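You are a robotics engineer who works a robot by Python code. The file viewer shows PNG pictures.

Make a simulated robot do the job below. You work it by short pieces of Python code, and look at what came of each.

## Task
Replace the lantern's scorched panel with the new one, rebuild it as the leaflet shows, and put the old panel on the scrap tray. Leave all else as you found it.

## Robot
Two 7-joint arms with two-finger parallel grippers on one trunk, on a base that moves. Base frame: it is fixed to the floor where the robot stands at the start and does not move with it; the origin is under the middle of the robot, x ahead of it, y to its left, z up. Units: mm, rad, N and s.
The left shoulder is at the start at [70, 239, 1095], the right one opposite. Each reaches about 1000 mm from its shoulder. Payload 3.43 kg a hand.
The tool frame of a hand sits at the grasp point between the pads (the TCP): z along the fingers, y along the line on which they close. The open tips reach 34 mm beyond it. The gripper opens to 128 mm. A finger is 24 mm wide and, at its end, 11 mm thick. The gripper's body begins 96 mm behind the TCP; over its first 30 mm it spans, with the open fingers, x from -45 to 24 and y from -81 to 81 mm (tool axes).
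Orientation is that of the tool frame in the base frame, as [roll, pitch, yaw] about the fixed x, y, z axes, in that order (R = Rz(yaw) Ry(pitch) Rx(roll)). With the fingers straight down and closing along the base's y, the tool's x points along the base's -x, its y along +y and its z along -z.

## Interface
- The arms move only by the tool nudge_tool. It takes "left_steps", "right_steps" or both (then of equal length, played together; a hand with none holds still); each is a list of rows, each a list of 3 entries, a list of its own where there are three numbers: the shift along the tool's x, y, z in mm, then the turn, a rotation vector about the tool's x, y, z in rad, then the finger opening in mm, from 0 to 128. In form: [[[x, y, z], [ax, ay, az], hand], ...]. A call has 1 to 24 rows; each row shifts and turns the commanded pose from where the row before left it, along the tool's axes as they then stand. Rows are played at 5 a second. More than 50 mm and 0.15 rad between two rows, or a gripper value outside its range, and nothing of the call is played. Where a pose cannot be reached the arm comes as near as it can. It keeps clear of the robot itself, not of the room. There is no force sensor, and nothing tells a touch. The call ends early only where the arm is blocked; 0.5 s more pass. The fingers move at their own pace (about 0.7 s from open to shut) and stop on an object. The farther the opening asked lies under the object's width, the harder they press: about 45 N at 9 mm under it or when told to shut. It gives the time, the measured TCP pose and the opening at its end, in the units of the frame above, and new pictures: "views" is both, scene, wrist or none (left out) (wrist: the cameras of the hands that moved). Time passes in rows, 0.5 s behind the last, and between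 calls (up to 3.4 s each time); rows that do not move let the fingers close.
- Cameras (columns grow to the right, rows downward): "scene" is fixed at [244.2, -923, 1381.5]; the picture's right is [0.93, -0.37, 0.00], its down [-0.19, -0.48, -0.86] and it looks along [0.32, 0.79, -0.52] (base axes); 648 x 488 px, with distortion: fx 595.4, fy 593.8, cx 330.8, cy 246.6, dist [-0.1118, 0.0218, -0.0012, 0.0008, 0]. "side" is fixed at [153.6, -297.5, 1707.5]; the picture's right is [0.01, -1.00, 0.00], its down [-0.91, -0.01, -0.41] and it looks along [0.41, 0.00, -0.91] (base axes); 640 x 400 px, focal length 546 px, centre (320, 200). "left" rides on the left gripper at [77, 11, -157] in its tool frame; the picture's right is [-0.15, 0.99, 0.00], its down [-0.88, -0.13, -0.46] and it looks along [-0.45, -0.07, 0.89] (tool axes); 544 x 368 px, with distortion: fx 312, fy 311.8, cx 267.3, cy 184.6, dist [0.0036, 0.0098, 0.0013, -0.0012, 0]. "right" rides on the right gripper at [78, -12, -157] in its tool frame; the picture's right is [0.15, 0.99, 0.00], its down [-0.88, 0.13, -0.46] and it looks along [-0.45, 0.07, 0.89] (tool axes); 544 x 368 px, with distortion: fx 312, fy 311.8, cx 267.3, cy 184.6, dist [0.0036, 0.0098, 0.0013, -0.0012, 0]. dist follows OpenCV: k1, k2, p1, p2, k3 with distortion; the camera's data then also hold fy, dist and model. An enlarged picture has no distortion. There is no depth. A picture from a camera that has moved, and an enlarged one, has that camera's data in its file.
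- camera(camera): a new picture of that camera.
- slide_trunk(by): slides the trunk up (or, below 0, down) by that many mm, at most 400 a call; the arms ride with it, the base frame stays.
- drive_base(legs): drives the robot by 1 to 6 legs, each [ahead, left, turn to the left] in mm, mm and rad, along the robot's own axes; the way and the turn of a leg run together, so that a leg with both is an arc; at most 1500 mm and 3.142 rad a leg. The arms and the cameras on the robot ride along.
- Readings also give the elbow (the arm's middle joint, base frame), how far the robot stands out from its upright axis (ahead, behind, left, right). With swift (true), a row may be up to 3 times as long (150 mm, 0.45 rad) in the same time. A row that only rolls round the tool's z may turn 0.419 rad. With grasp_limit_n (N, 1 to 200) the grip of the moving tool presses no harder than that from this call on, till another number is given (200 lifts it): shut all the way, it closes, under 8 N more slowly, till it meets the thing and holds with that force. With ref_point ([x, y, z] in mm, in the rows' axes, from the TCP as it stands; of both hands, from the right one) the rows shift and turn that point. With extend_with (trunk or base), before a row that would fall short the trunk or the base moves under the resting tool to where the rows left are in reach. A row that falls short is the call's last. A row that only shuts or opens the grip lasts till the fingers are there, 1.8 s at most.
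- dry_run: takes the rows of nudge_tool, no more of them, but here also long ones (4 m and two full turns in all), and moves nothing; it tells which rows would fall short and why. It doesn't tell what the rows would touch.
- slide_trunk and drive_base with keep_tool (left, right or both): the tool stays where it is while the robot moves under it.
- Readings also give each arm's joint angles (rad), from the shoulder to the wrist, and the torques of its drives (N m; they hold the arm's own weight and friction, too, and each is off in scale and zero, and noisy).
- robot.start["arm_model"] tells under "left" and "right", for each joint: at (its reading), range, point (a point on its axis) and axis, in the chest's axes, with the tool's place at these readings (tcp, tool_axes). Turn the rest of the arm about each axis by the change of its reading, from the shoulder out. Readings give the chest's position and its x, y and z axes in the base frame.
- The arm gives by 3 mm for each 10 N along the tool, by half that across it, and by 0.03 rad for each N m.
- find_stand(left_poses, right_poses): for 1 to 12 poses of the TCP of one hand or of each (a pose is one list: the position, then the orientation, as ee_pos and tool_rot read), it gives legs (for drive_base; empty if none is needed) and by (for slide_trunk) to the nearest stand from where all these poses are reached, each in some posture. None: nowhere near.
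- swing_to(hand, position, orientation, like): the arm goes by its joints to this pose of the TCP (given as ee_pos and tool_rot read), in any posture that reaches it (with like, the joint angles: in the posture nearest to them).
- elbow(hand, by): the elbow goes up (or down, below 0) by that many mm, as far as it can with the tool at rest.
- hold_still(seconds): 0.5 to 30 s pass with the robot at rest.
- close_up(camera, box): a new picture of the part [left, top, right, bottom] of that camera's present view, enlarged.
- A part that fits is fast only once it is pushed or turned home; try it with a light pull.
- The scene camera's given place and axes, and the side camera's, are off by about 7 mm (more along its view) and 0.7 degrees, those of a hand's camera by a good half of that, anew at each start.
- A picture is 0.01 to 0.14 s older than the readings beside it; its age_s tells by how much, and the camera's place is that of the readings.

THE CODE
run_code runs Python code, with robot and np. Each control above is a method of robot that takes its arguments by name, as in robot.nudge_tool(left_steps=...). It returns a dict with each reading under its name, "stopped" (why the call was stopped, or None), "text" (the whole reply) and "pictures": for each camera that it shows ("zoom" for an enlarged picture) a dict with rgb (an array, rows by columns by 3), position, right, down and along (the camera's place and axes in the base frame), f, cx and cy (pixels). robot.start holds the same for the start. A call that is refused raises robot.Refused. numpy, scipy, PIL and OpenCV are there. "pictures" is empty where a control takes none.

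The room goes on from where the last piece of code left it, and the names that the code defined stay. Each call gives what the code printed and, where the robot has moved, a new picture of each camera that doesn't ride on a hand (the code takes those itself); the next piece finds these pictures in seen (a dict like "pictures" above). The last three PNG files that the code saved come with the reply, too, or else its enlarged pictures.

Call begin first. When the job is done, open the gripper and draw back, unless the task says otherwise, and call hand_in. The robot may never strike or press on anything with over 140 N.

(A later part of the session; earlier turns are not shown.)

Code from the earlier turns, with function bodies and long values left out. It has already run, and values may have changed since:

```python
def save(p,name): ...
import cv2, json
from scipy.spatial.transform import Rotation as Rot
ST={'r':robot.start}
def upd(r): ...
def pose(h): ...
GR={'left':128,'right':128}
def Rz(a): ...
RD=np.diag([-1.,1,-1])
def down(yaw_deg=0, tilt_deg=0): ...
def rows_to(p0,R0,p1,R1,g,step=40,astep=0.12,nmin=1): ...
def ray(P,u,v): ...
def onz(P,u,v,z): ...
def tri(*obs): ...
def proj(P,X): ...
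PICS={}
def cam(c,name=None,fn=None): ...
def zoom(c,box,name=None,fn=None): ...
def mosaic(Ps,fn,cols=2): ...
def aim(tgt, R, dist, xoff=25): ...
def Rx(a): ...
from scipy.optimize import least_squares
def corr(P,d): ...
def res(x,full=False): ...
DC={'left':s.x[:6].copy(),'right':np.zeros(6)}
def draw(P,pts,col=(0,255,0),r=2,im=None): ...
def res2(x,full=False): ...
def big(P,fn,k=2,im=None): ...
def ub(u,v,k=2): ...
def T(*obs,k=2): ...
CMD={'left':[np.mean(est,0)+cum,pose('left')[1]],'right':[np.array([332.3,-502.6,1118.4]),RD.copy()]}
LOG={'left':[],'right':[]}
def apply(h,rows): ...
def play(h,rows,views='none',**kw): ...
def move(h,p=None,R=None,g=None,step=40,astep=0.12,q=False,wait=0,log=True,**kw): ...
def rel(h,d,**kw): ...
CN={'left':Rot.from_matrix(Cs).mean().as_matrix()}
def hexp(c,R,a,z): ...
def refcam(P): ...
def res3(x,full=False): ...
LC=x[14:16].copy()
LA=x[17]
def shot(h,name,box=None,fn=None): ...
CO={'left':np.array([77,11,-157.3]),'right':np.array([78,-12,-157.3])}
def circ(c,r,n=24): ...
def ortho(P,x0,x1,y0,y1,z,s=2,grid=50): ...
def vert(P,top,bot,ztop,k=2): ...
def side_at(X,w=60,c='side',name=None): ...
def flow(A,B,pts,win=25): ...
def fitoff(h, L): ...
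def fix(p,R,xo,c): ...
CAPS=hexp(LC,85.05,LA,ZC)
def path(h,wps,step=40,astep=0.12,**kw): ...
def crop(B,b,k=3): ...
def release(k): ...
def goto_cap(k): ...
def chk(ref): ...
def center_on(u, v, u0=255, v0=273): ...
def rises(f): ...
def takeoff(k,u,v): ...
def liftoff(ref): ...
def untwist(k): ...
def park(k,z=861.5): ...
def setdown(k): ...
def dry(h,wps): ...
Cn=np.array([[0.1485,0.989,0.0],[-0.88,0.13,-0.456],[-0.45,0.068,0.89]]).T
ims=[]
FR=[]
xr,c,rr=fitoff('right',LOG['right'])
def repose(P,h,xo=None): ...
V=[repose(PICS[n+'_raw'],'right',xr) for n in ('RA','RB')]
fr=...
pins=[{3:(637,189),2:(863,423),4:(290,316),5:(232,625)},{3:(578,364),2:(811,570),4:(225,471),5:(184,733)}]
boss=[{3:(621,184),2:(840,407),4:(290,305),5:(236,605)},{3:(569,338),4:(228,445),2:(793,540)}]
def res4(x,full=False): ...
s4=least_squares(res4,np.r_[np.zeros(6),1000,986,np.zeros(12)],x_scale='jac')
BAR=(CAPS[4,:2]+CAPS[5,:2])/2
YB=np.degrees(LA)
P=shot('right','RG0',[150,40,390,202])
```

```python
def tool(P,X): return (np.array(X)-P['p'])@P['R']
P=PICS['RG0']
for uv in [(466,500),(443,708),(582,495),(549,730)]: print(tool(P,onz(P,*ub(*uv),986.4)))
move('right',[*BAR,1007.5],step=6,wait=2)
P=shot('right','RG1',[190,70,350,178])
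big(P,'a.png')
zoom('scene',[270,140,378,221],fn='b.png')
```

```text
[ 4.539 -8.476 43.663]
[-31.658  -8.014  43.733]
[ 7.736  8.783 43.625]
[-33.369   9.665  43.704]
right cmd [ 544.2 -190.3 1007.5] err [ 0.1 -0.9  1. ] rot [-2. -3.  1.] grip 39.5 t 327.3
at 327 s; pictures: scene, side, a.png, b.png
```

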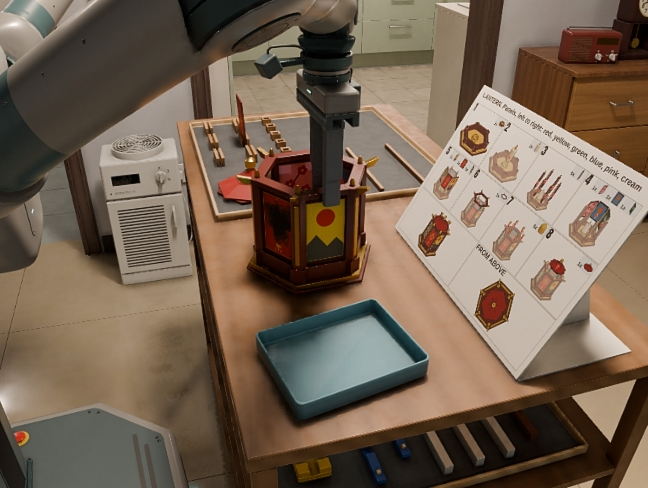

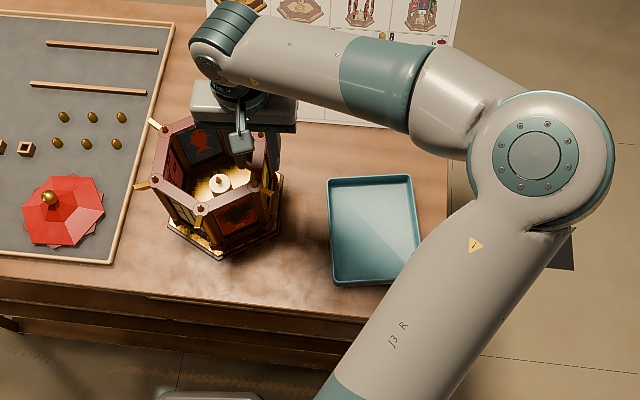

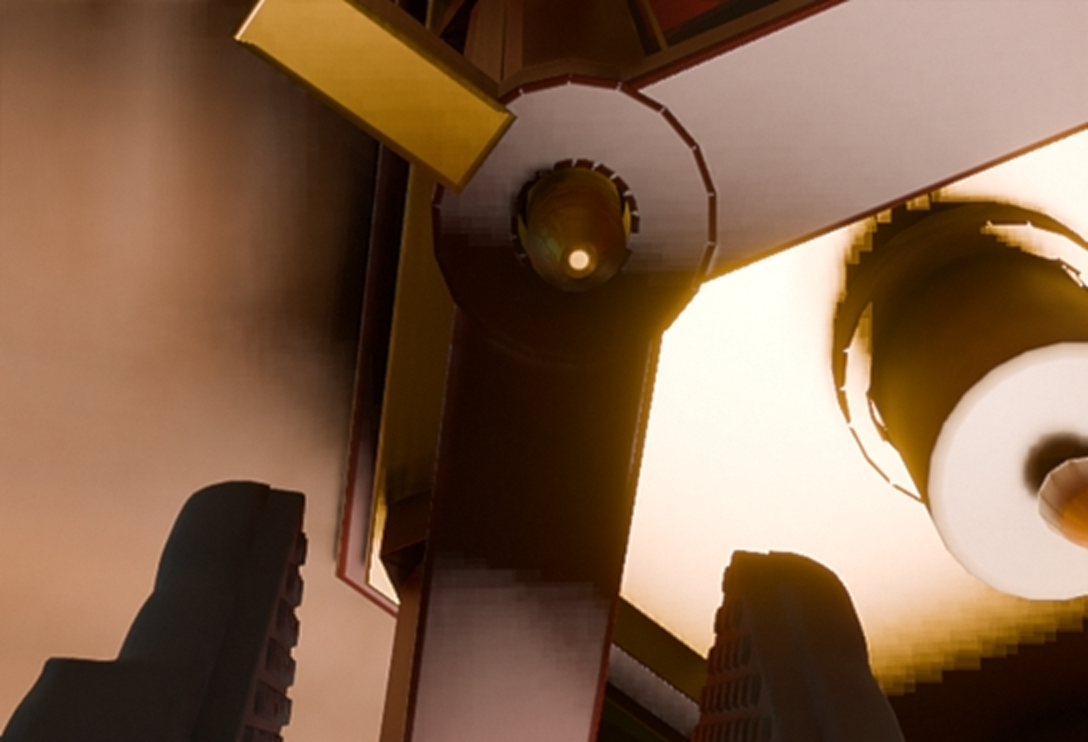

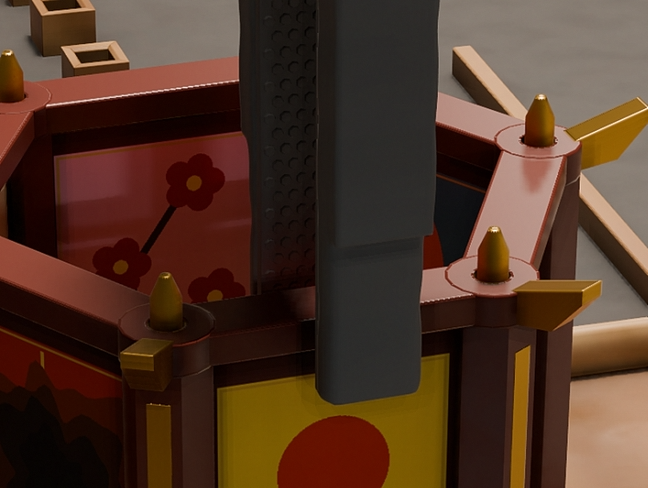

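```python
E=np.array([tool(P,onz(P,*ub(*uv),986.4)) for uv in [(453,340),(411,740),(659,340),(598,740)]]); print(E)
m0=(E[0]+E[2])/2;m1=(E[1]+E[3])/2; sl=(m0[1]-m1[1])/(m0[0]-m1[0]); y0=m0[1]-sl*m0[0]; print(sl,y0)
move('right',CMD['right'][0]+CMD['right'][1]@np.array([0,y0,0]),CMD['right'][1]@Rz(0.7*sl),wait=1)
TR=[(365,332),(290,455),(288,385),(288,225),(235,335),(455,200),(305,112),(405,132),(125,138),(500,95),(485,172),(280,200)]
print('  yelPanel base post4lo post4hi redPanel post5 pink blue horn3 horn0 horn5 horn4')
ref=zoom('scene',[230,130,390,300])
r=move('right',g=0,wait=4,grasp_limit_n=45); print(r['right_joint torques'])
RINGP=[CMD['right'][0].copy(),CMD['right'][1].copy()]
chk(ref)
A=shot('right','RG2',[190,10,490,213])
r=rel('right',[0,0,3],step=1,wait=1,log=False); print(r['right_joint torques'])
s1,f=chk(ref)
mosaic([ref,s1,A,shot('right','t',[190,10,490,213])],'a.png')
```

```text
[[31.617 -8.584 21.402]
 [-6.743 -7.866 21.445]
 [34.038  8.928 21.37 ]
 [-4.335  9.538 21.412]]
-0.017300506149162686 0.74023143143959
right cmd [ 544.3 -189.5 1007.5] err [-0.2 -1.8  1.1] rot [-3. -1. -4.] grip 39.5 t 327.7
  yelPanel base post4lo post4hi redPanel post5 pink blue horn3 horn0 horn5 horn4
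right cmd [ 544.3 -189.5 1007.5] err [1.9 0.  1.5] rot [-5.  0. -4.] grip 16.9 t 329.1
[22.32, 4.68, 7.51, -4.91, 0.01, -0.11, 0.12]
   dv [ 0.1  0.   0.   0.  -0.   0.1  0.  -9.6 -0.  -0.2 -0.5 -0.3] du [ 0.1 -0.  -0.  -0.   0.  -0.4 -0.  -9.2  0.1 -0.7 -0.1 -0. ]
right cmd [ 544.3 -189.5 1010.5] err [ 0.3 -0.3  0.4] rot [-6.  0. -5.] grip 16.9 t 330.0
[22.74, 3.74, 7.57, -4.8, 0.1, -0.1, 0.02]
   dv [ -0.    0.   -0.   -0.    0.    0.    0.  -11.9  -2.6  -3.   -3.5  -3.5] du [ 0.  -0.  -0.   0.  -0.  -0.4 -0.1 -6.5  0.2 -0.3 -0.4 -0.7]
at 330 s; pictures: scene, side, a.png
```

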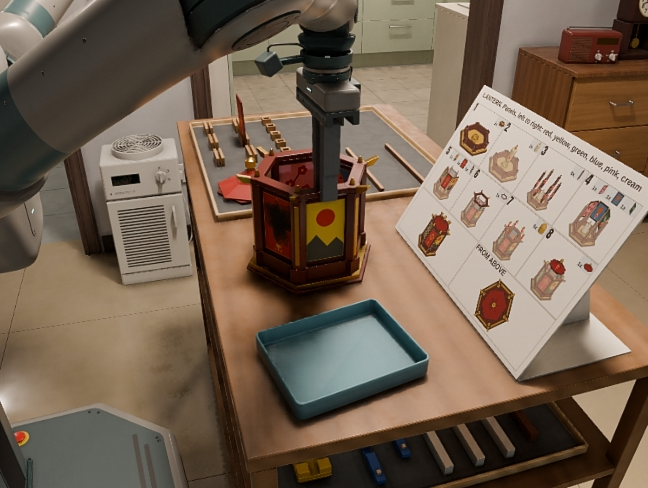

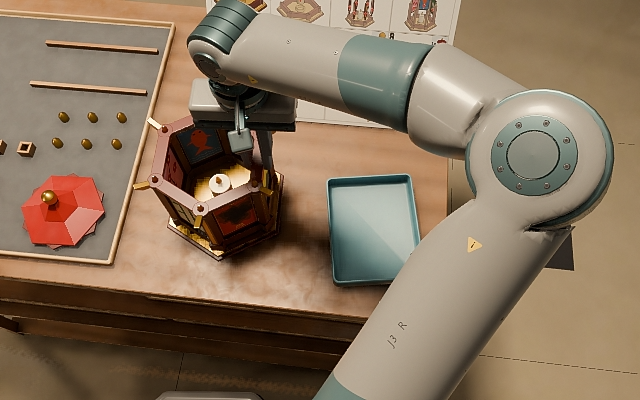

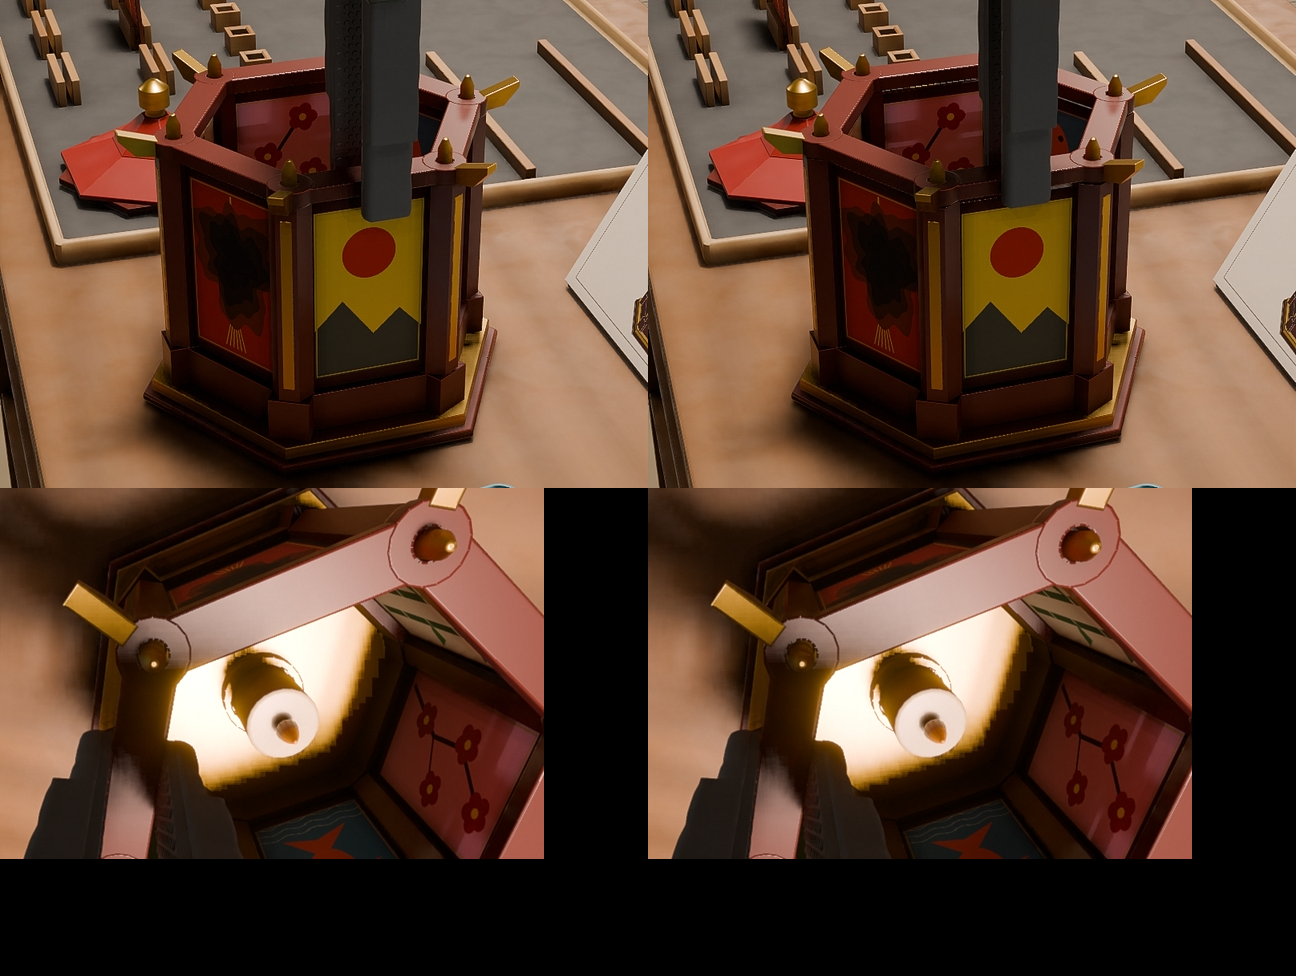

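```python
TR=[(365,332),(290,455),(288,385),(288,235),(235,335),(455,220),(305,112),(165,300),(480,290)]
RINGV={}
RINGV[3]=shot('right','t',[190,10,490,213])
for dz in (5,6,6,8):
    r=rel('right',[0,0,dz],step=2,wait=1,log=False); print(r['right_joint torques'])
    s1,f=chk(ref)
    RINGV[round(CMD['right'][0][2]-RINGP[0][2])]=shot('right','t',[190,10,490,213])
    if np.sort(-f[:,1])[-1]>2: print('something rises'); break
mosaic(list(RINGV.values())[1:],'a.png')
zoom('scene',[240,120,385,229],fn='b.png')
```

```text
right cmd [ 544.3 -189.5 1015.5] err [0.2 1.3 0.4] rot [-6.  0. -5.] grip 16.9 t 331.0
[22.86, 4.66, 7.46, -5.51, 0.1, -0.14, -0.05]
   dv [  0.1  -0.   -0.  -10.3  -0.   -6.4  -0.1  -0.   -0. ] du [ 0.1  0.1  0.  -0.4  0.   0.   0.1 -0.  -0. ]
something rises
at 331 s; pictures: scene, side, a.png, b.png
```

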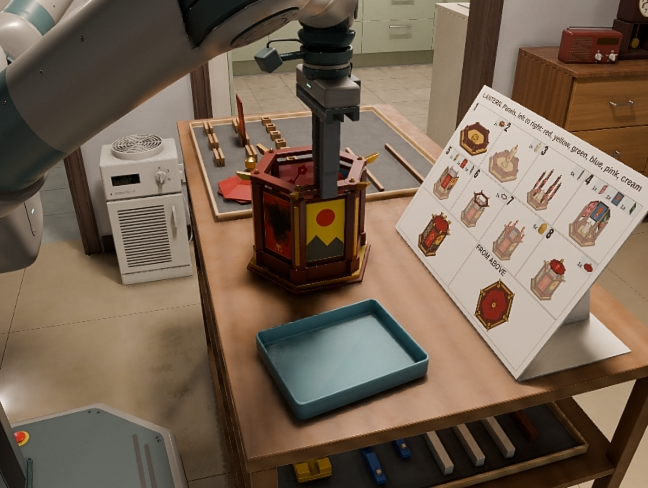

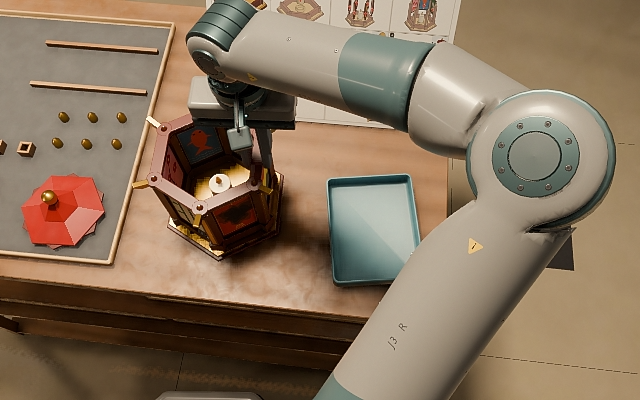

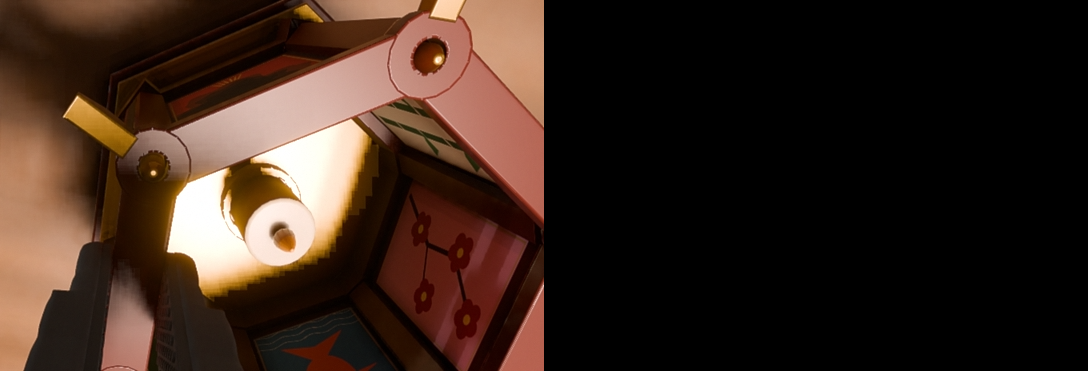

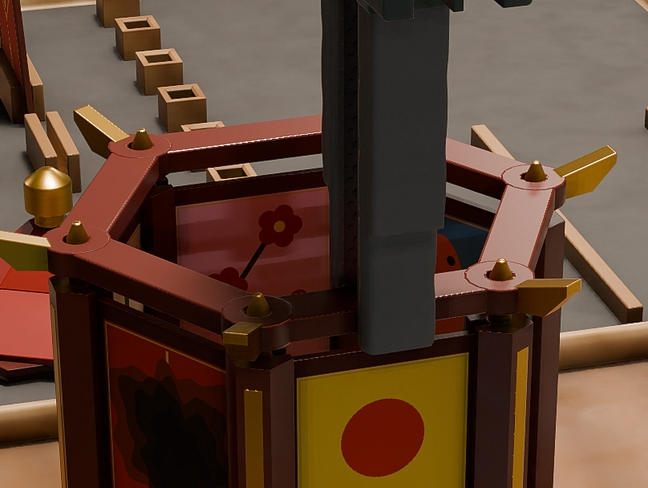

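```python
TR=[(365,332),(290,455),(288,385),(235,335),(305,112),(452,362)]
for dz in (6,6,8):
    r=rel('right',[0,0,dz],step=2,wait=1,log=False); print(r['right_joint torques'])
    s1,f=chk(ref)
    RINGV[round(CMD['right'][0][2]-RINGP[0][2])]=shot('right','t',[190,10,490,213])
    assert np.sort(-f[:,1])[-1]<2
S28=zoom('scene',[240,110,385,219],name='ring28')
mosaic(list(RINGV.values())[2:]+[S28],'a.png')
rel('right',[0,0,50],step=15)
print(dry('right',[([420,-480,1100],CMD['right'][1]),([300,-560,1100],CMD['right'][1])]))
move('right',[420,-480,1100],step=30)
move('right',[330,-540,1100],step=30)
```

```text
right cmd [ 544.3 -189.5 1021.5] err [-0.4 -0.2  0.6] rot [-6.  0. -5.] grip 16.9 t 332.0
[22.95, 4.19, 8.21, -4.86, 0.12, -0.08, -0.02]
   dv [ 0.1 -0.  -0.   0.1 -0.2 -0.1] du [ 0.1  0.1 -0.  -0.1  0.2 -0.1]
right cmd [ 544.3 -189.5 1027.5] err [-0.2 -1.2  1.1] rot [-6. -1. -3.] grip 16.9 t 333.0
[22.41, 4.22, 7.73, -5.22, 0.08, -0.11, -0.01]
   dv [-0.  -0.  -0.   0.   0.2 -0.1] du [-0.   0.   0.   0.   0.  -0.1]
right cmd [ 544.3 -189.5 1035.5] err [-1.4 -0.1 -0.2] rot [-6.  1. -4.] grip 16.9 t 334.1
[22.55, 3.71, 7.93, -5.21, 0.13, -0.08, 0.02]
   dv [ 0.   0.  -0.   0.   0.1 -0.1] du [ 0.  -0.   0.   0.  -0.1 -0.1]
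right cmd [ 544.3 -189.5 1085.5] err [0.8 1.5 0.4] rot [-6. -1. -0.] grip 16.9 t 335.5
every row is in reach
right cmd [ 420. -480. 1100.] err [-0.4 -1.4  1.5] rot [ 1. -1. -1.] grip 16.9 t 338.9
right cmd [ 330. -540. 1100.] err [ 0.6  0.5 -0.1] rot [ 1.  1. -1.] grip 16.9 t 340.9
at 341 s; pictures: scene, side, a.png
```

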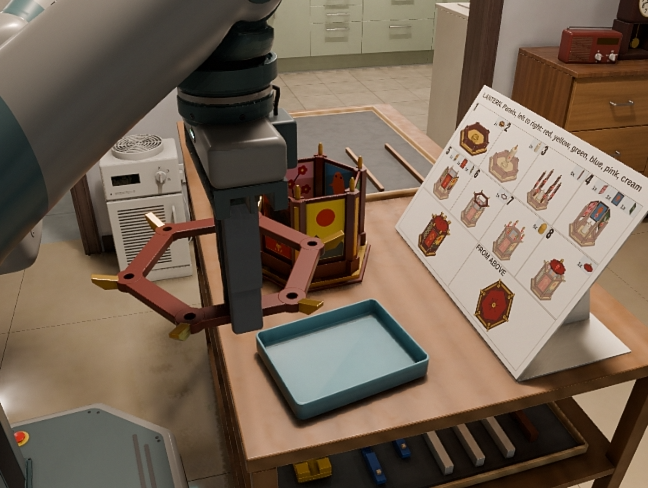

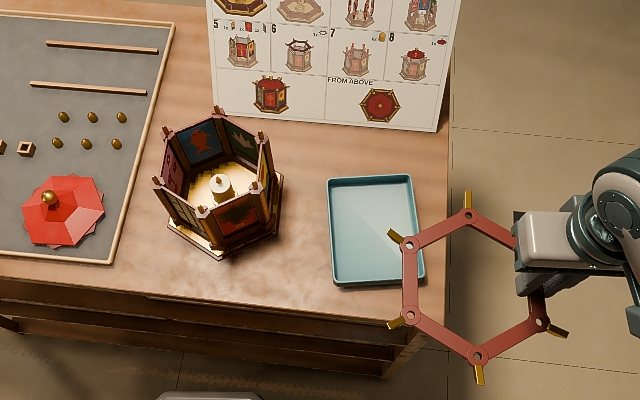

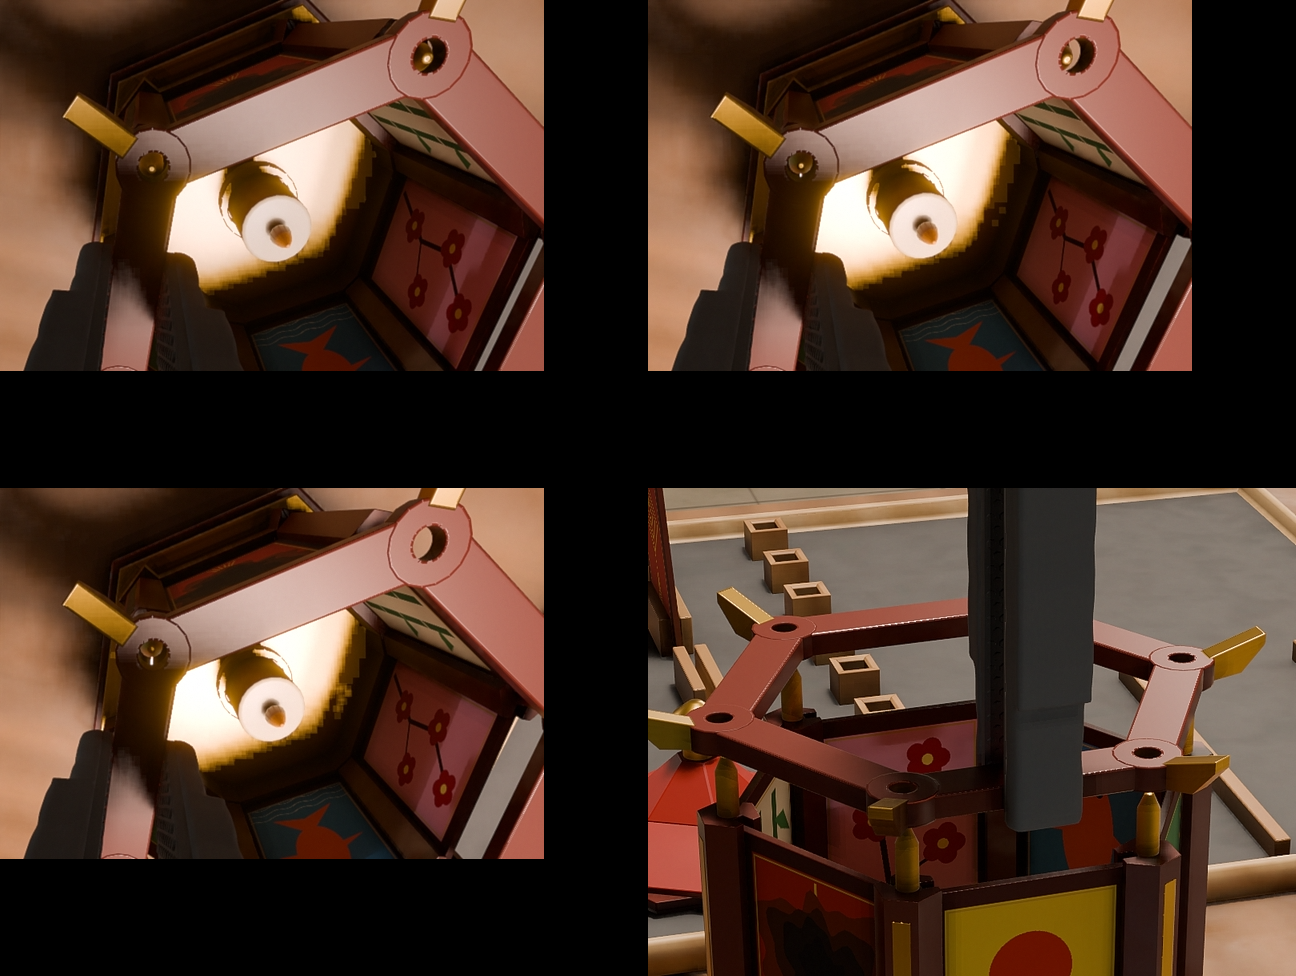

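```python
move('right',[240,-570,1085],step=25)
PM=(CAPS[3,:2]+CAPS[4,:2])/2; YP=np.degrees(LA)+120
path('left',[([500,100,1150],down(60)),([*PM,1110],down(YP))],astep=0.14)
move('left',[*PM,1060],step=20,wait=2)
big(shot('left','G0',[170,40,370,176]),'a.png')
move('left',[PM[0]+10,PM[1]+5,1070],down(27),wait=2)
big(shot('left','G1',[170,40,370,176]),'b.png')
zoom('scene',[230,140,338,221],fn='c.png')
```

```text
right cmd [ 240. -570. 1085.] err [ 1.1 -0.7  1. ] rot [ 3. -1. -1.] grip 16.9 t 342.3
left cmd [ 482.2 -150.6 1110. ] err [ 1.3  1.3 -0.5] rot [-3.  2.  6.] grip 128.2 t 346.0 [19.75, 8.73, 4.74, -5.3, 0.24, -0.26, -0.05]
left cmd [ 482.2 -150.6 1060. ] err [-2.   1.  -1.4] rot [-3.  2.  5.] grip 128.2 t 347.1
left cmd [ 492.2 -145.6 1070. ] err [-1.5 -0.5 -0.4] rot [4. 5. 2.] grip 128.2 t 350.7
at 351 s; pictures: scene, side, a.png, b.png, c.png
```

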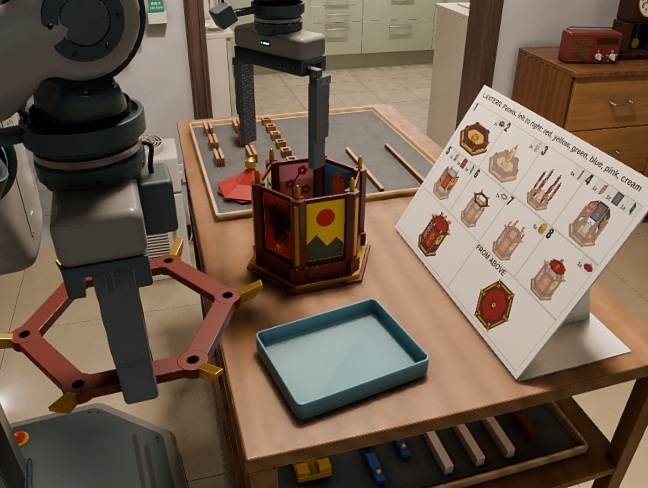

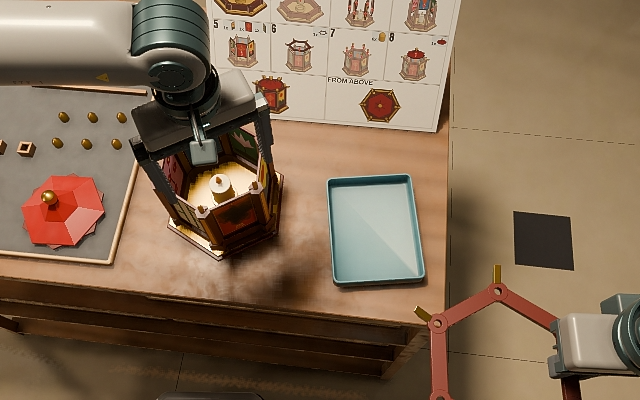

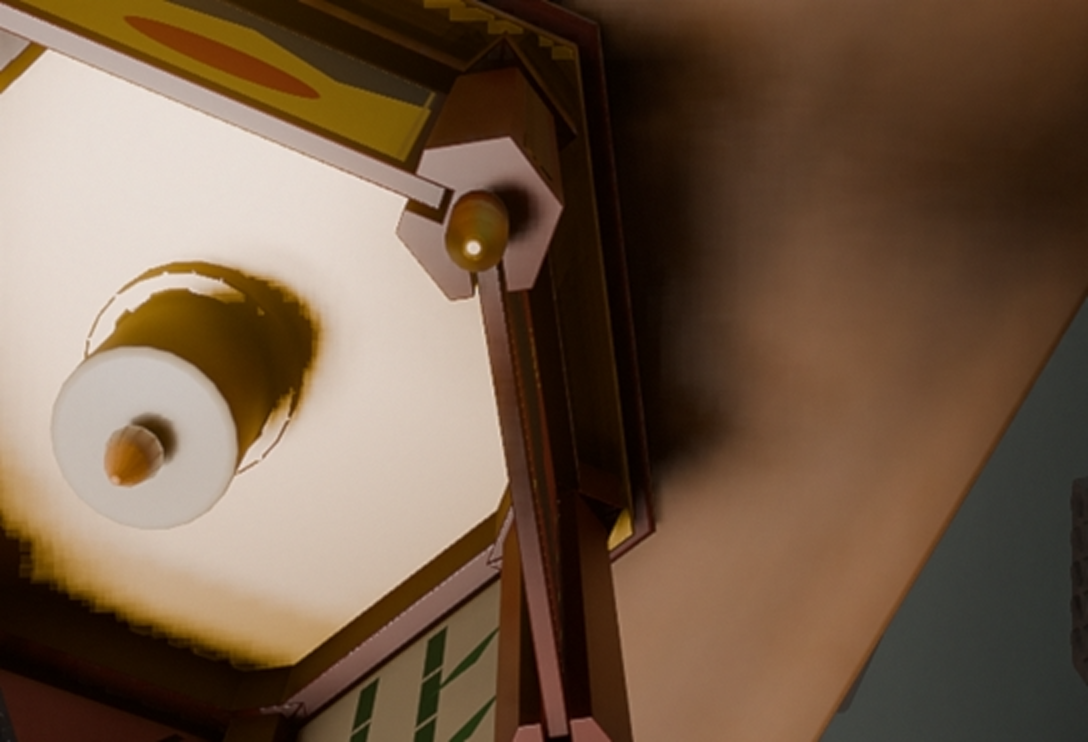

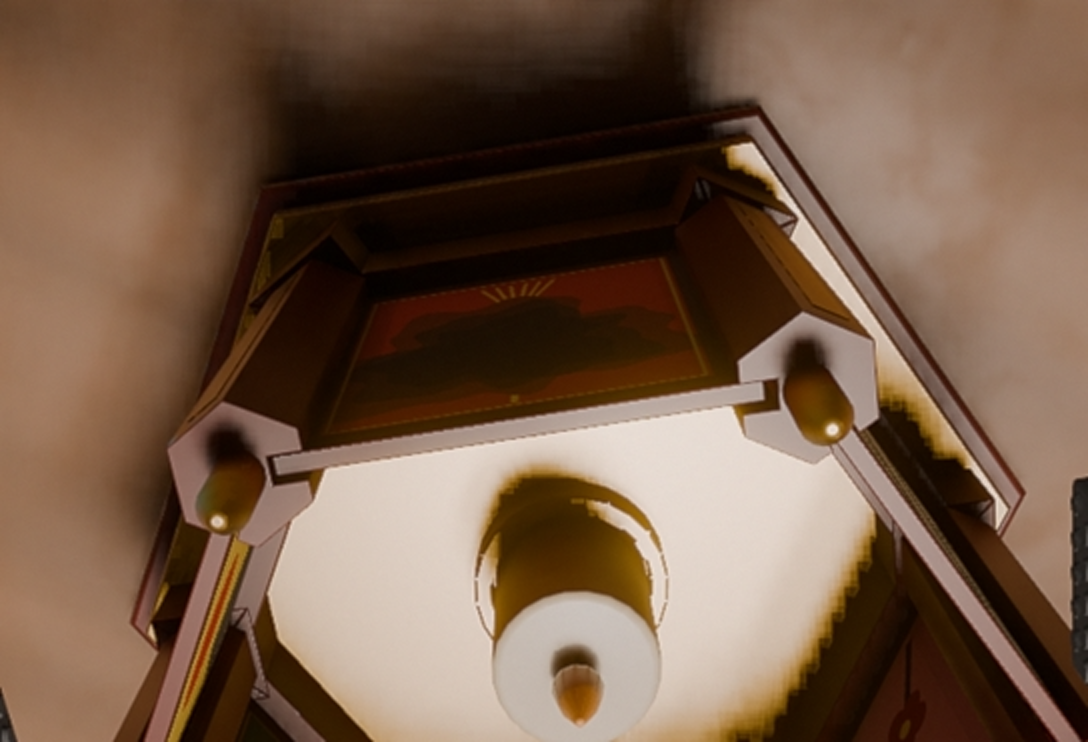

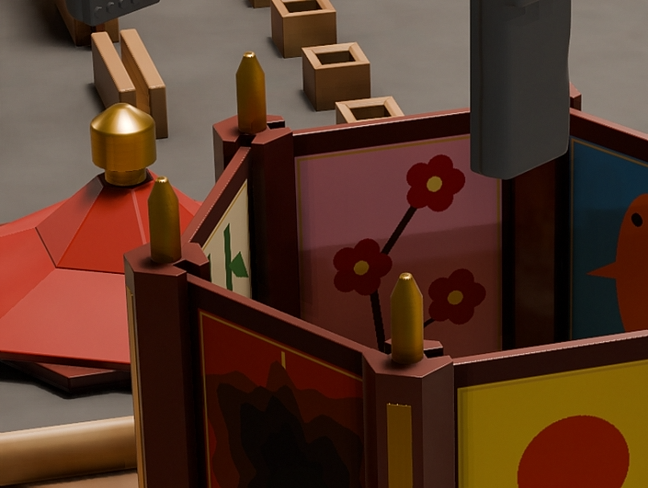

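```python
e1=np.array([np.cos(np.radians(YP)),np.sin(np.radians(YP)),0]); e2=np.array([-e1[1],e1[0],0])
def pf(X): d=np.array(X)-np.array([*PM,0]); return np.array([d@e1,d@e2,d[2]])
G0,G1=PICS['G0'],PICS['G1']
print('pin4',T(('G0',473,247),('G1',218,521)),pf(T(('G0',473,247),('G1',218,521))[0]))
print('post4 outer corner',T(('G0',563,207),('G1',226,402)),T(('G0',511,138),('G1',168,445)),T(('G0',531,289),('G1',297,431)))
for n,uv,z in [('pin4',(218,521),1000.1),('pin3',(832,429),1000.1),('g4 out',(268,455),978.4),('g4 in',(274,485),978.4),('g3 out',(778,379),978.4),('g3 in',(779,409),978.4),('p4 out',(275,457),977),('p4 in',(277,475),977),('p3 out',(763,383),977),('p3 in',(764,400),977)]:
    print(n,pf(onz(G1,*ub(*uv),z)))
for n,uv,z in [('pin4',(473,247),1000.1),('g4 out',(506,291),978.4),('g4 in',(473,296),978.4),('g3 out',(568,721),978.4),('g3 in',(542,725),978.4),('p4 out',(500,290),977),('p4 in',(480,293),977),('p3 out',(567,735),977),('p3 in',(549,737),977)]:
    print('G0',n,pf(onz(G0,*ub(*uv),z)))
move('left',[*PM,1060],down(YP),g=20,astep=0.14,wait=2)
move('left',[*PM,1020],step=12,wait=2)
big(shot('left','G2',[170,40,370,176]),'a.png')
```

```text
pin4 (array([ 502.023, -188.127,  999.396]), [0.1, 0.1]) [-42.472  -0.336 999.396]
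post4 outer corner (array([ 491.842, -193.229,  977.831]), [0.1, 0.1]) (array([ 501.065, -199.485,  977.997]), [0.3, 0.3]) (array([ 492.349, -182.016,  979.05 ]), [0.0, 0.0])
pin4 [ -42.361   -0.024 1000.1  ]
pin3 [  42.69     0.301 1000.1  ]
g4 out [-37.773   2.395 978.4  ]
g4 in [-37.885  -2.249 978.4  ]
g3 out [ 38.391   2.442 978.4  ]
g3 in [ 38.175  -1.996 978.4  ]
p4 out [-37.078   1.572 977.   ]
p4 in [-37.38   -1.189 977.   ]
p3 out [ 36.313   1.814 977.   ]
p3 in [ 36.243  -0.719 977.   ]
G0 pin4 [ -42.523   -0.396 1000.1  ]
G0 g4 out [-32.669   1.968 978.4  ]
G0 g4 in [-32.645  -2.602 978.4  ]
G0 g3 out [ 32.716   1.898 978.4  ]
G0 g3 in [ 32.824  -2.162 978.4  ]
G0 p4 out [-32.656   1.115 977.   ]
G0 p4 in [-32.646  -1.669 977.   ]
G0 p3 out [ 35.721   1.374 977.   ]
G0 p3 in [ 35.667  -1.447 977.   ]
left cmd [ 482.2 -150.6 1060. ] err [-0.3  1.3 -0.1] rot [ 2.  5. -3.] grip 20.0 t 353.6
left cmd [ 482.2 -150.6 1020. ] err [-1.8 -0.5 -1.3] rot [ 2.  5. -5.] grip 20.0 t 354.9
at 355 s; pictures: scene, side, a.png
```

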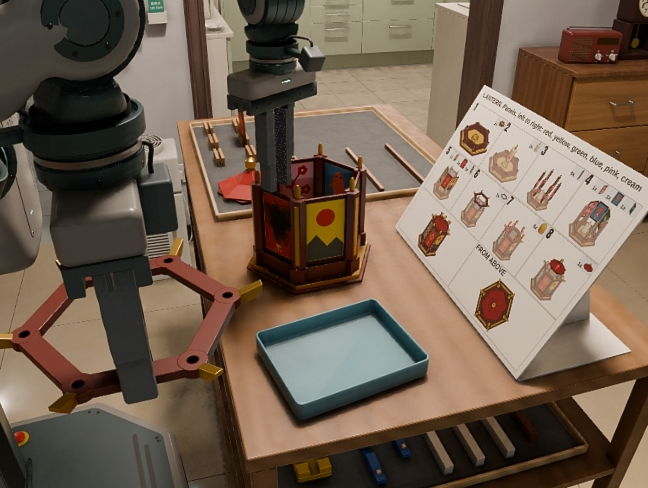

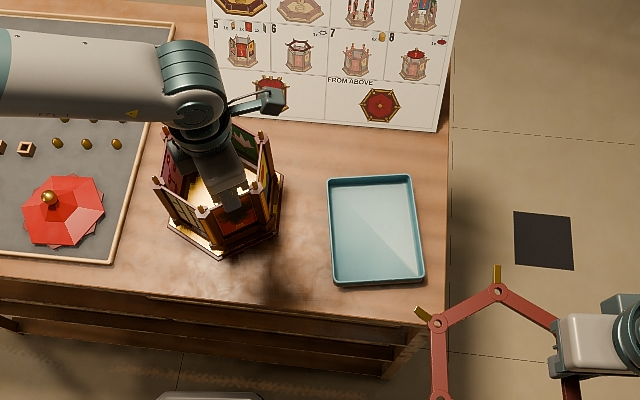

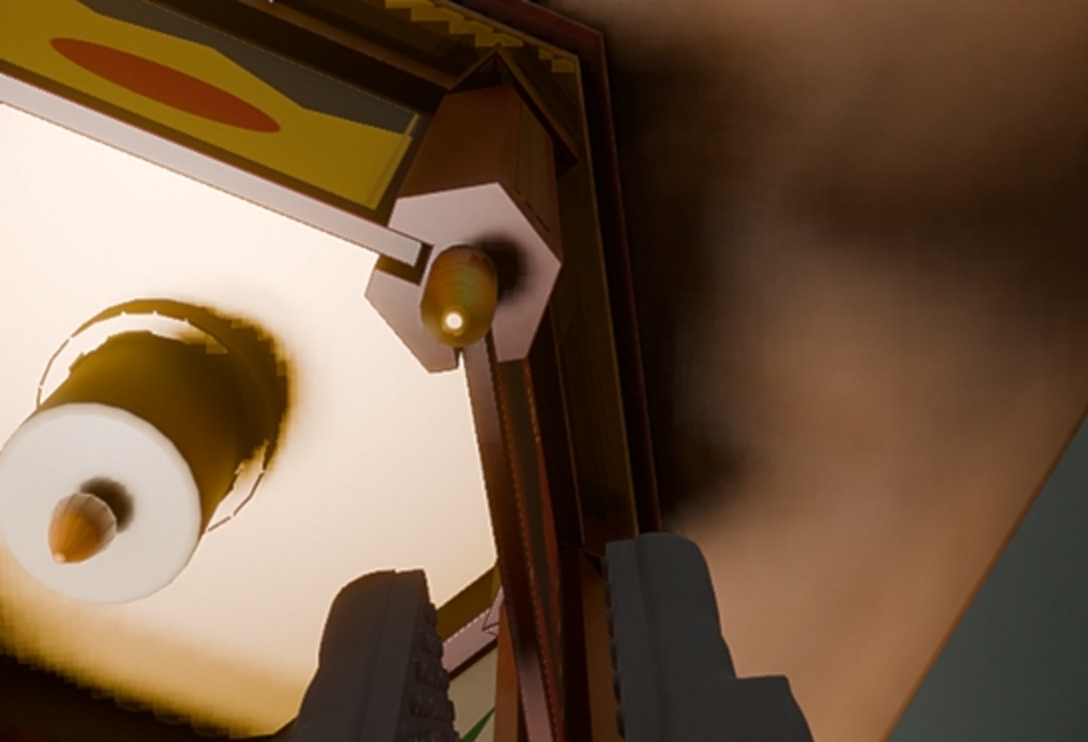

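```python
move('left',[*PM,990],step=7,wait=2)
PB=[200,70,340,165]
P=shot('left','G3',PB)
pl=[np.array([*PM,0])+a*e1+b*e2+[0,0,977] for a in np.arange(-30,20,5) for b in (-1.5,1.5)]
big(P,'a.png',im=draw(P,pl,r=1))
print(tool(P,[*PM,977]),tool(P,np.array([*PM,977])+37*e1),Rot.from_matrix(P['R']@CMD['left'][1].T).as_rotvec()*1000)
```

```text
left cmd [ 482.2 -150.6  990. ] err [-2.2 -0.2 -1.4] rot [ 2.  5. -5.] grip 20.0 t 356.4
[-0.083 -0.89  12.375] [-37.083  -0.803  12.5  ] [ 1.95   3.551 -2.359]
at 356 s; pictures: scene, side, a.png
```

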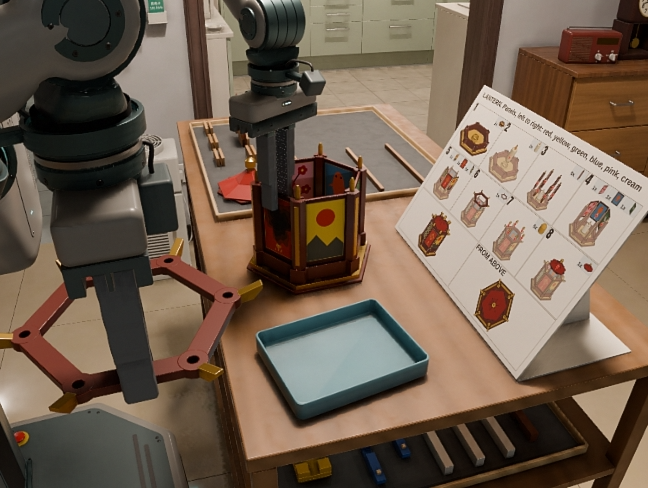

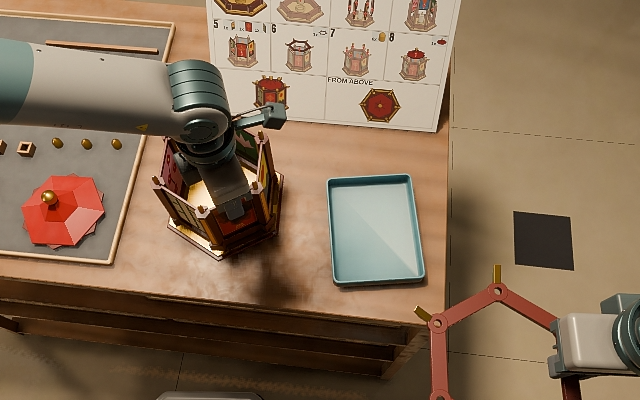

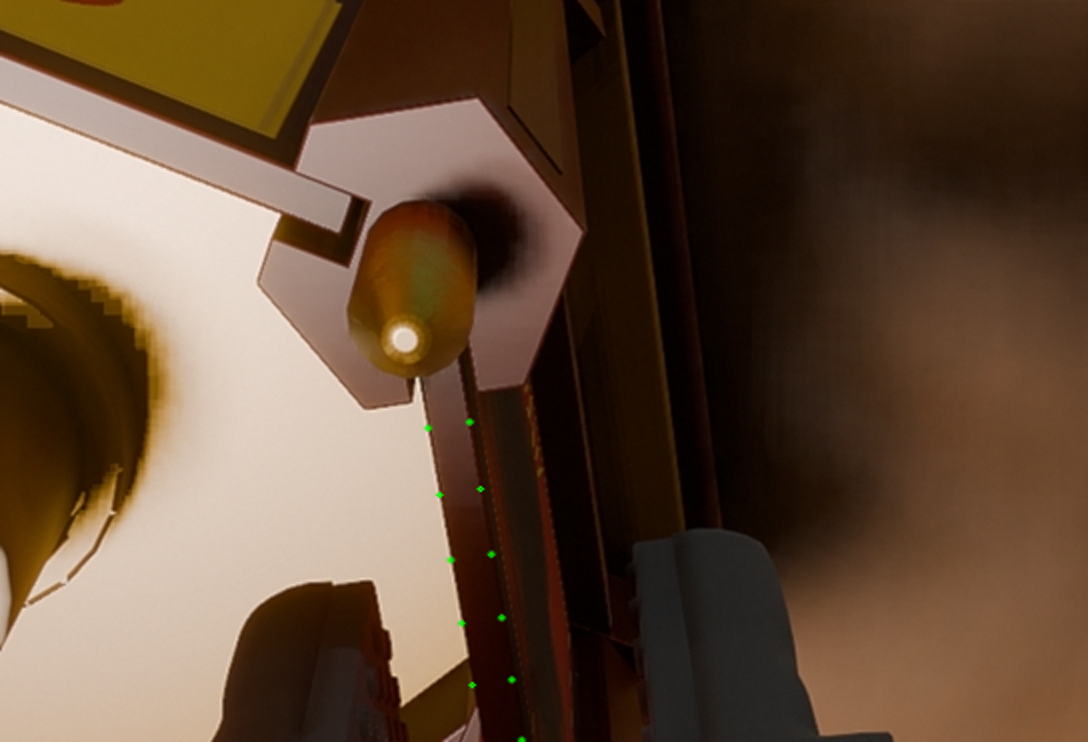

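```python
def trel(h,d,**kw): return move(h,CMD[h][0]+CMD[h][1]@np.array(d,float),**kw)
trel('left',[0,-0.85,0],wait=1)
ref=zoom('scene',[230,130,390,300])
TR=[(365,332),(290,455),(288,385),(235,335),(305,112),(452,362),(290,163),(173,117)]
print('yelPanel base post4 redPanel pink post5 pin4 pin3')
A=shot('left','G4',PB)
r=move('left',g=0,wait=3,grasp_limit_n=40); print(r['left_joint torques'])
PANP=[CMD['left'][0].copy(),CMD['left'][1].copy()]
chk(ref); B=shot('left','G5',PB)
r=rel('left',[0,0,4],step=1,wait=1,log=False); print(r['left_joint torques'])
s1,f=chk(ref); C_=shot('left','G6',PB)
mosaic([A,B,C_,s1],'a.png')
```

```text
left cmd [ 482.9 -150.2  990. ] err [-2.5 -0.3 -1.3] rot [ 2.  5. -5.] grip 20.0 t 357.0
yelPanel base post4 redPanel pink post5 pin4 pin3
left cmd [ 482.9 -150.2  990. ] err [-1.3  0.8  0.5] rot [-1.  1. -1.] grip 2.1 t 358.6
[20.62, 7.64, 4.78, -4.64, 0.11, -0.21, -0.05]
   dv [-0.  -0.   0.  -0.5  0.   0.  -0.  34.8] du [-0.   0.  -0.  -0.3  0.  -0.  -0.  15.6]
left cmd [ 482.9 -150.2  994. ] err [-1.1  0.2 -1.6] rot [-1.  1. -1.] grip 2.1 t 359.7
[21.21, 8.3, 4.86, -5.14, 0.1, -0.1, -0.05]
   dv [-0.  -0.   0.1 -4.6  0.  -0.   0.  36.5] du [-0.   0.  -0.   0.6 -0.  -0.   0.1 17.7]
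at 360 s; pictures: scene, side, a.png
```

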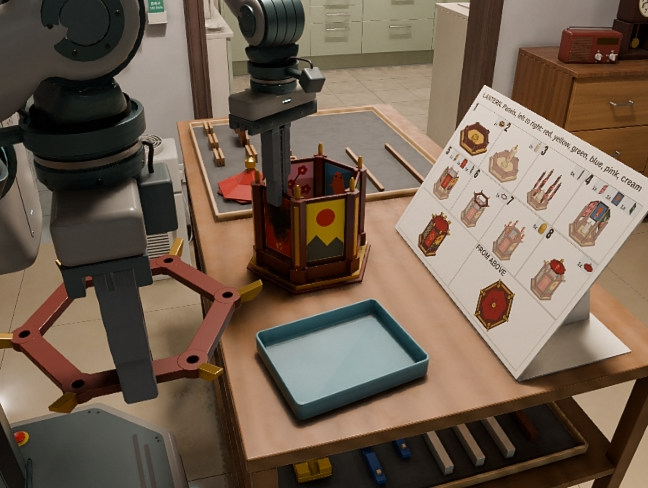

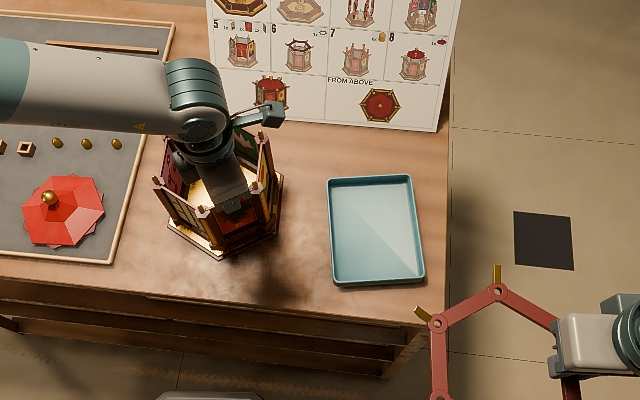

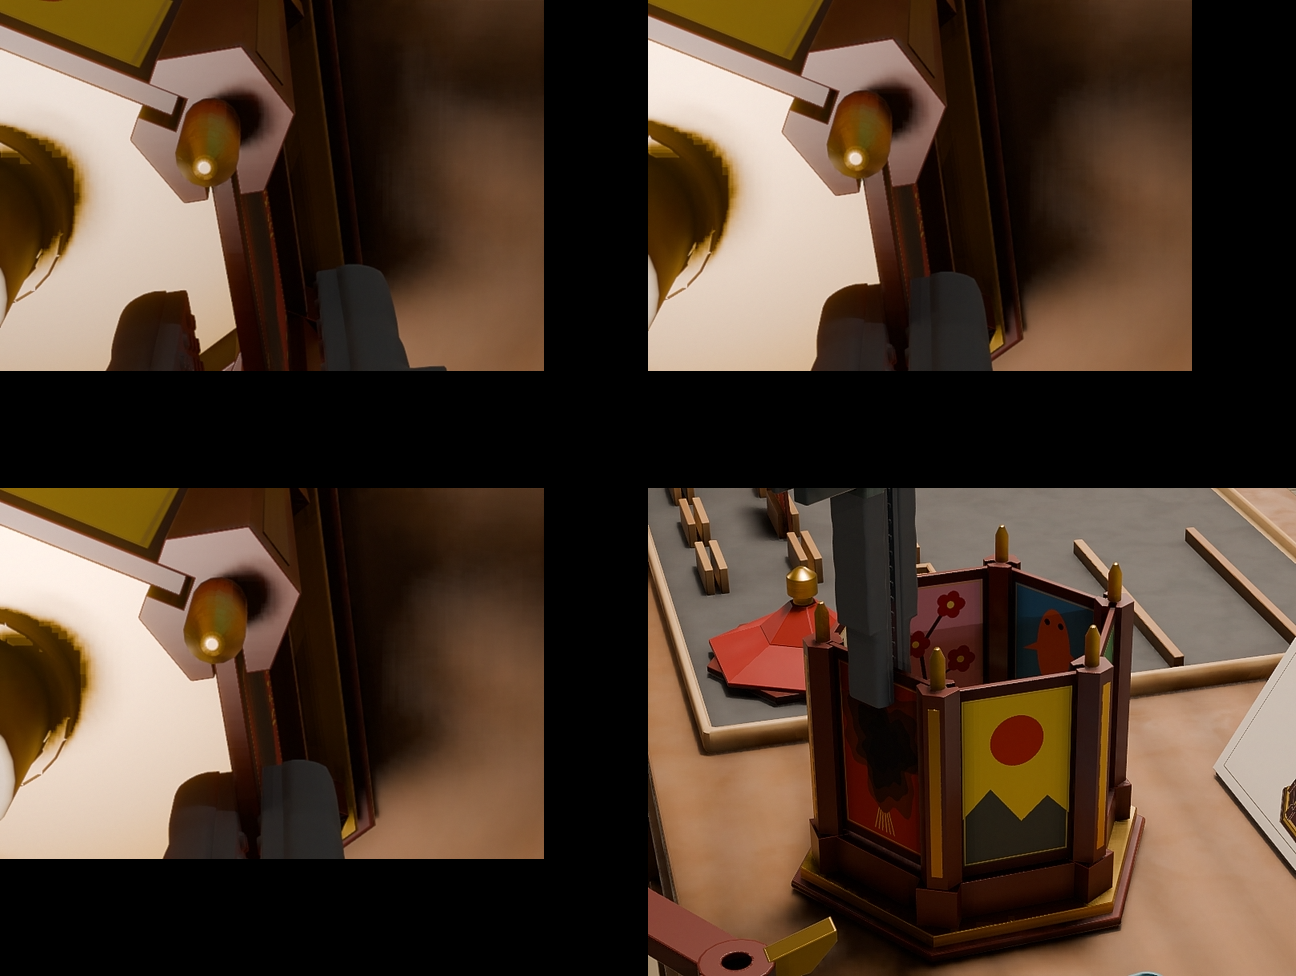

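```python
TR=[(365,332),(290,455),(288,385),(305,112),(452,362),(290,163),(165,335)]
PANV={}
for lift in (15,45,80,105,113,120,130):
    r=move('left',PANP[0]+[0,0,lift],step=8 if lift<110 else 3,wait=1,log=False); print(r['left_joint torques'])
    s1,f=chk(ref)
    if lift>=105: PANV[lift]=(shot('left','o%d'%lift,[215,30,305,91]),zoom('scene',[230,130,338,211],name='so%d'%lift))
    assert np.abs(f[:,1]).max()<2.5
mosaic([PANV[k][0] for k in PANV],'a.png');mosaic([PANV[k][1] for k in PANV],'b.png')
```

```text
left cmd [ 482.9 -150.2 1005. ] err [-0.8  0.3 -0.5] rot [-2. -1. -1.] grip 2.1 t 360.6
[20.85, 7.84, 4.94, -5.17, 0.16, -0.08, 0.03]
   dv [-0.  -0.   0.1 -0.  -0.   0.  -0. ] du [-0.   0.  -0.  -0.  -0.   0.1  0.1]
left cmd [ 482.9 -150.2 1035. ] err [-0.2  0.3  0. ] rot [ 0. -1. -1.] grip 2.1 t 361.8
[20.28, 8.38, 5.12, -5.29, 0.25, -0.14, -0.07]
   dv [-0.2  0.1 -1.5  0.  -0.   0.7 -0. ] du [ -0.1   0.2 -21.9  -0.   -0.    2.6   0.1]
left cmd [ 482.9 -150.2 1070. ] err [-0.2 -0.2  0. ] rot [ 0. -1. -1.] grip 2.1 t 363.2
[19.44, 7.89, 4.91, -5.46, 0.24, -0.13, -0.1]
   dv [-0.1  0.2 -1.3  0.  -0.   0.  -0. ] du [ -0.1  -0.2 -21.9  -0.   -0.    0.1   0.1]
left cmd [ 482.9 -150.2 1095. ] err [ 0.5 -0.2 -0.6] rot [-2. -1. -1.] grip 2.1 t 364.3
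[20.13, 8.0, 4.96, -5.67, 0.2, -0.11, -0.03]
   dv [-0.2  0.3 -1.2  0.  -0.  -0.3 -0. ] du [ -0.1  -0.6 -21.8   0.   -0.    1.8   0.1]
left cmd [ 482.9 -150.2 1103. ] err [-0.5 -0.1 -1.4] rot [ 0. -1. -1.] grip 2.1 t 365.3
[19.99, 9.03, 4.68, -5.89, 0.22, -0.12, -0.09]
   dv [-0.2  0.3 -1.2  0.  -0.   0.3 -0. ] du [ -0.2  -0.7 -21.8  -0.   -0.    0.8   0.1]
left cmd [ 482.9 -150.2 1110. ] err [ 0.3  0.7 -1.2] rot [ 0. -1. -1.] grip 2.1 t 366.5
[19.98, 7.79, 5.07, -5.25, 0.23, -0.25, -0.01]
   dv [-0.1  0.3 -1.2  0.  -0.   0.1 -0. ] du [ -0.1  -0.5 -21.9  -0.    0.    0.2   0.1]
left cmd [ 482.9 -150.2 1120. ] err [ 0.3  0.6 -1.7] rot [ 0. -1. -1.] grip 2.1 t 367.8
[19.85, 8.87, 4.82, -5.6, 0.18, -0.09, -0.07]
   dv [-0.1  0.4 -1.1  0.  -0.   0.   0. ] du [ -0.   -0.4 -21.9  -0.   -0.    0.2   0.1]
at 368 s; pictures: scene, side, a.png, b.png
```

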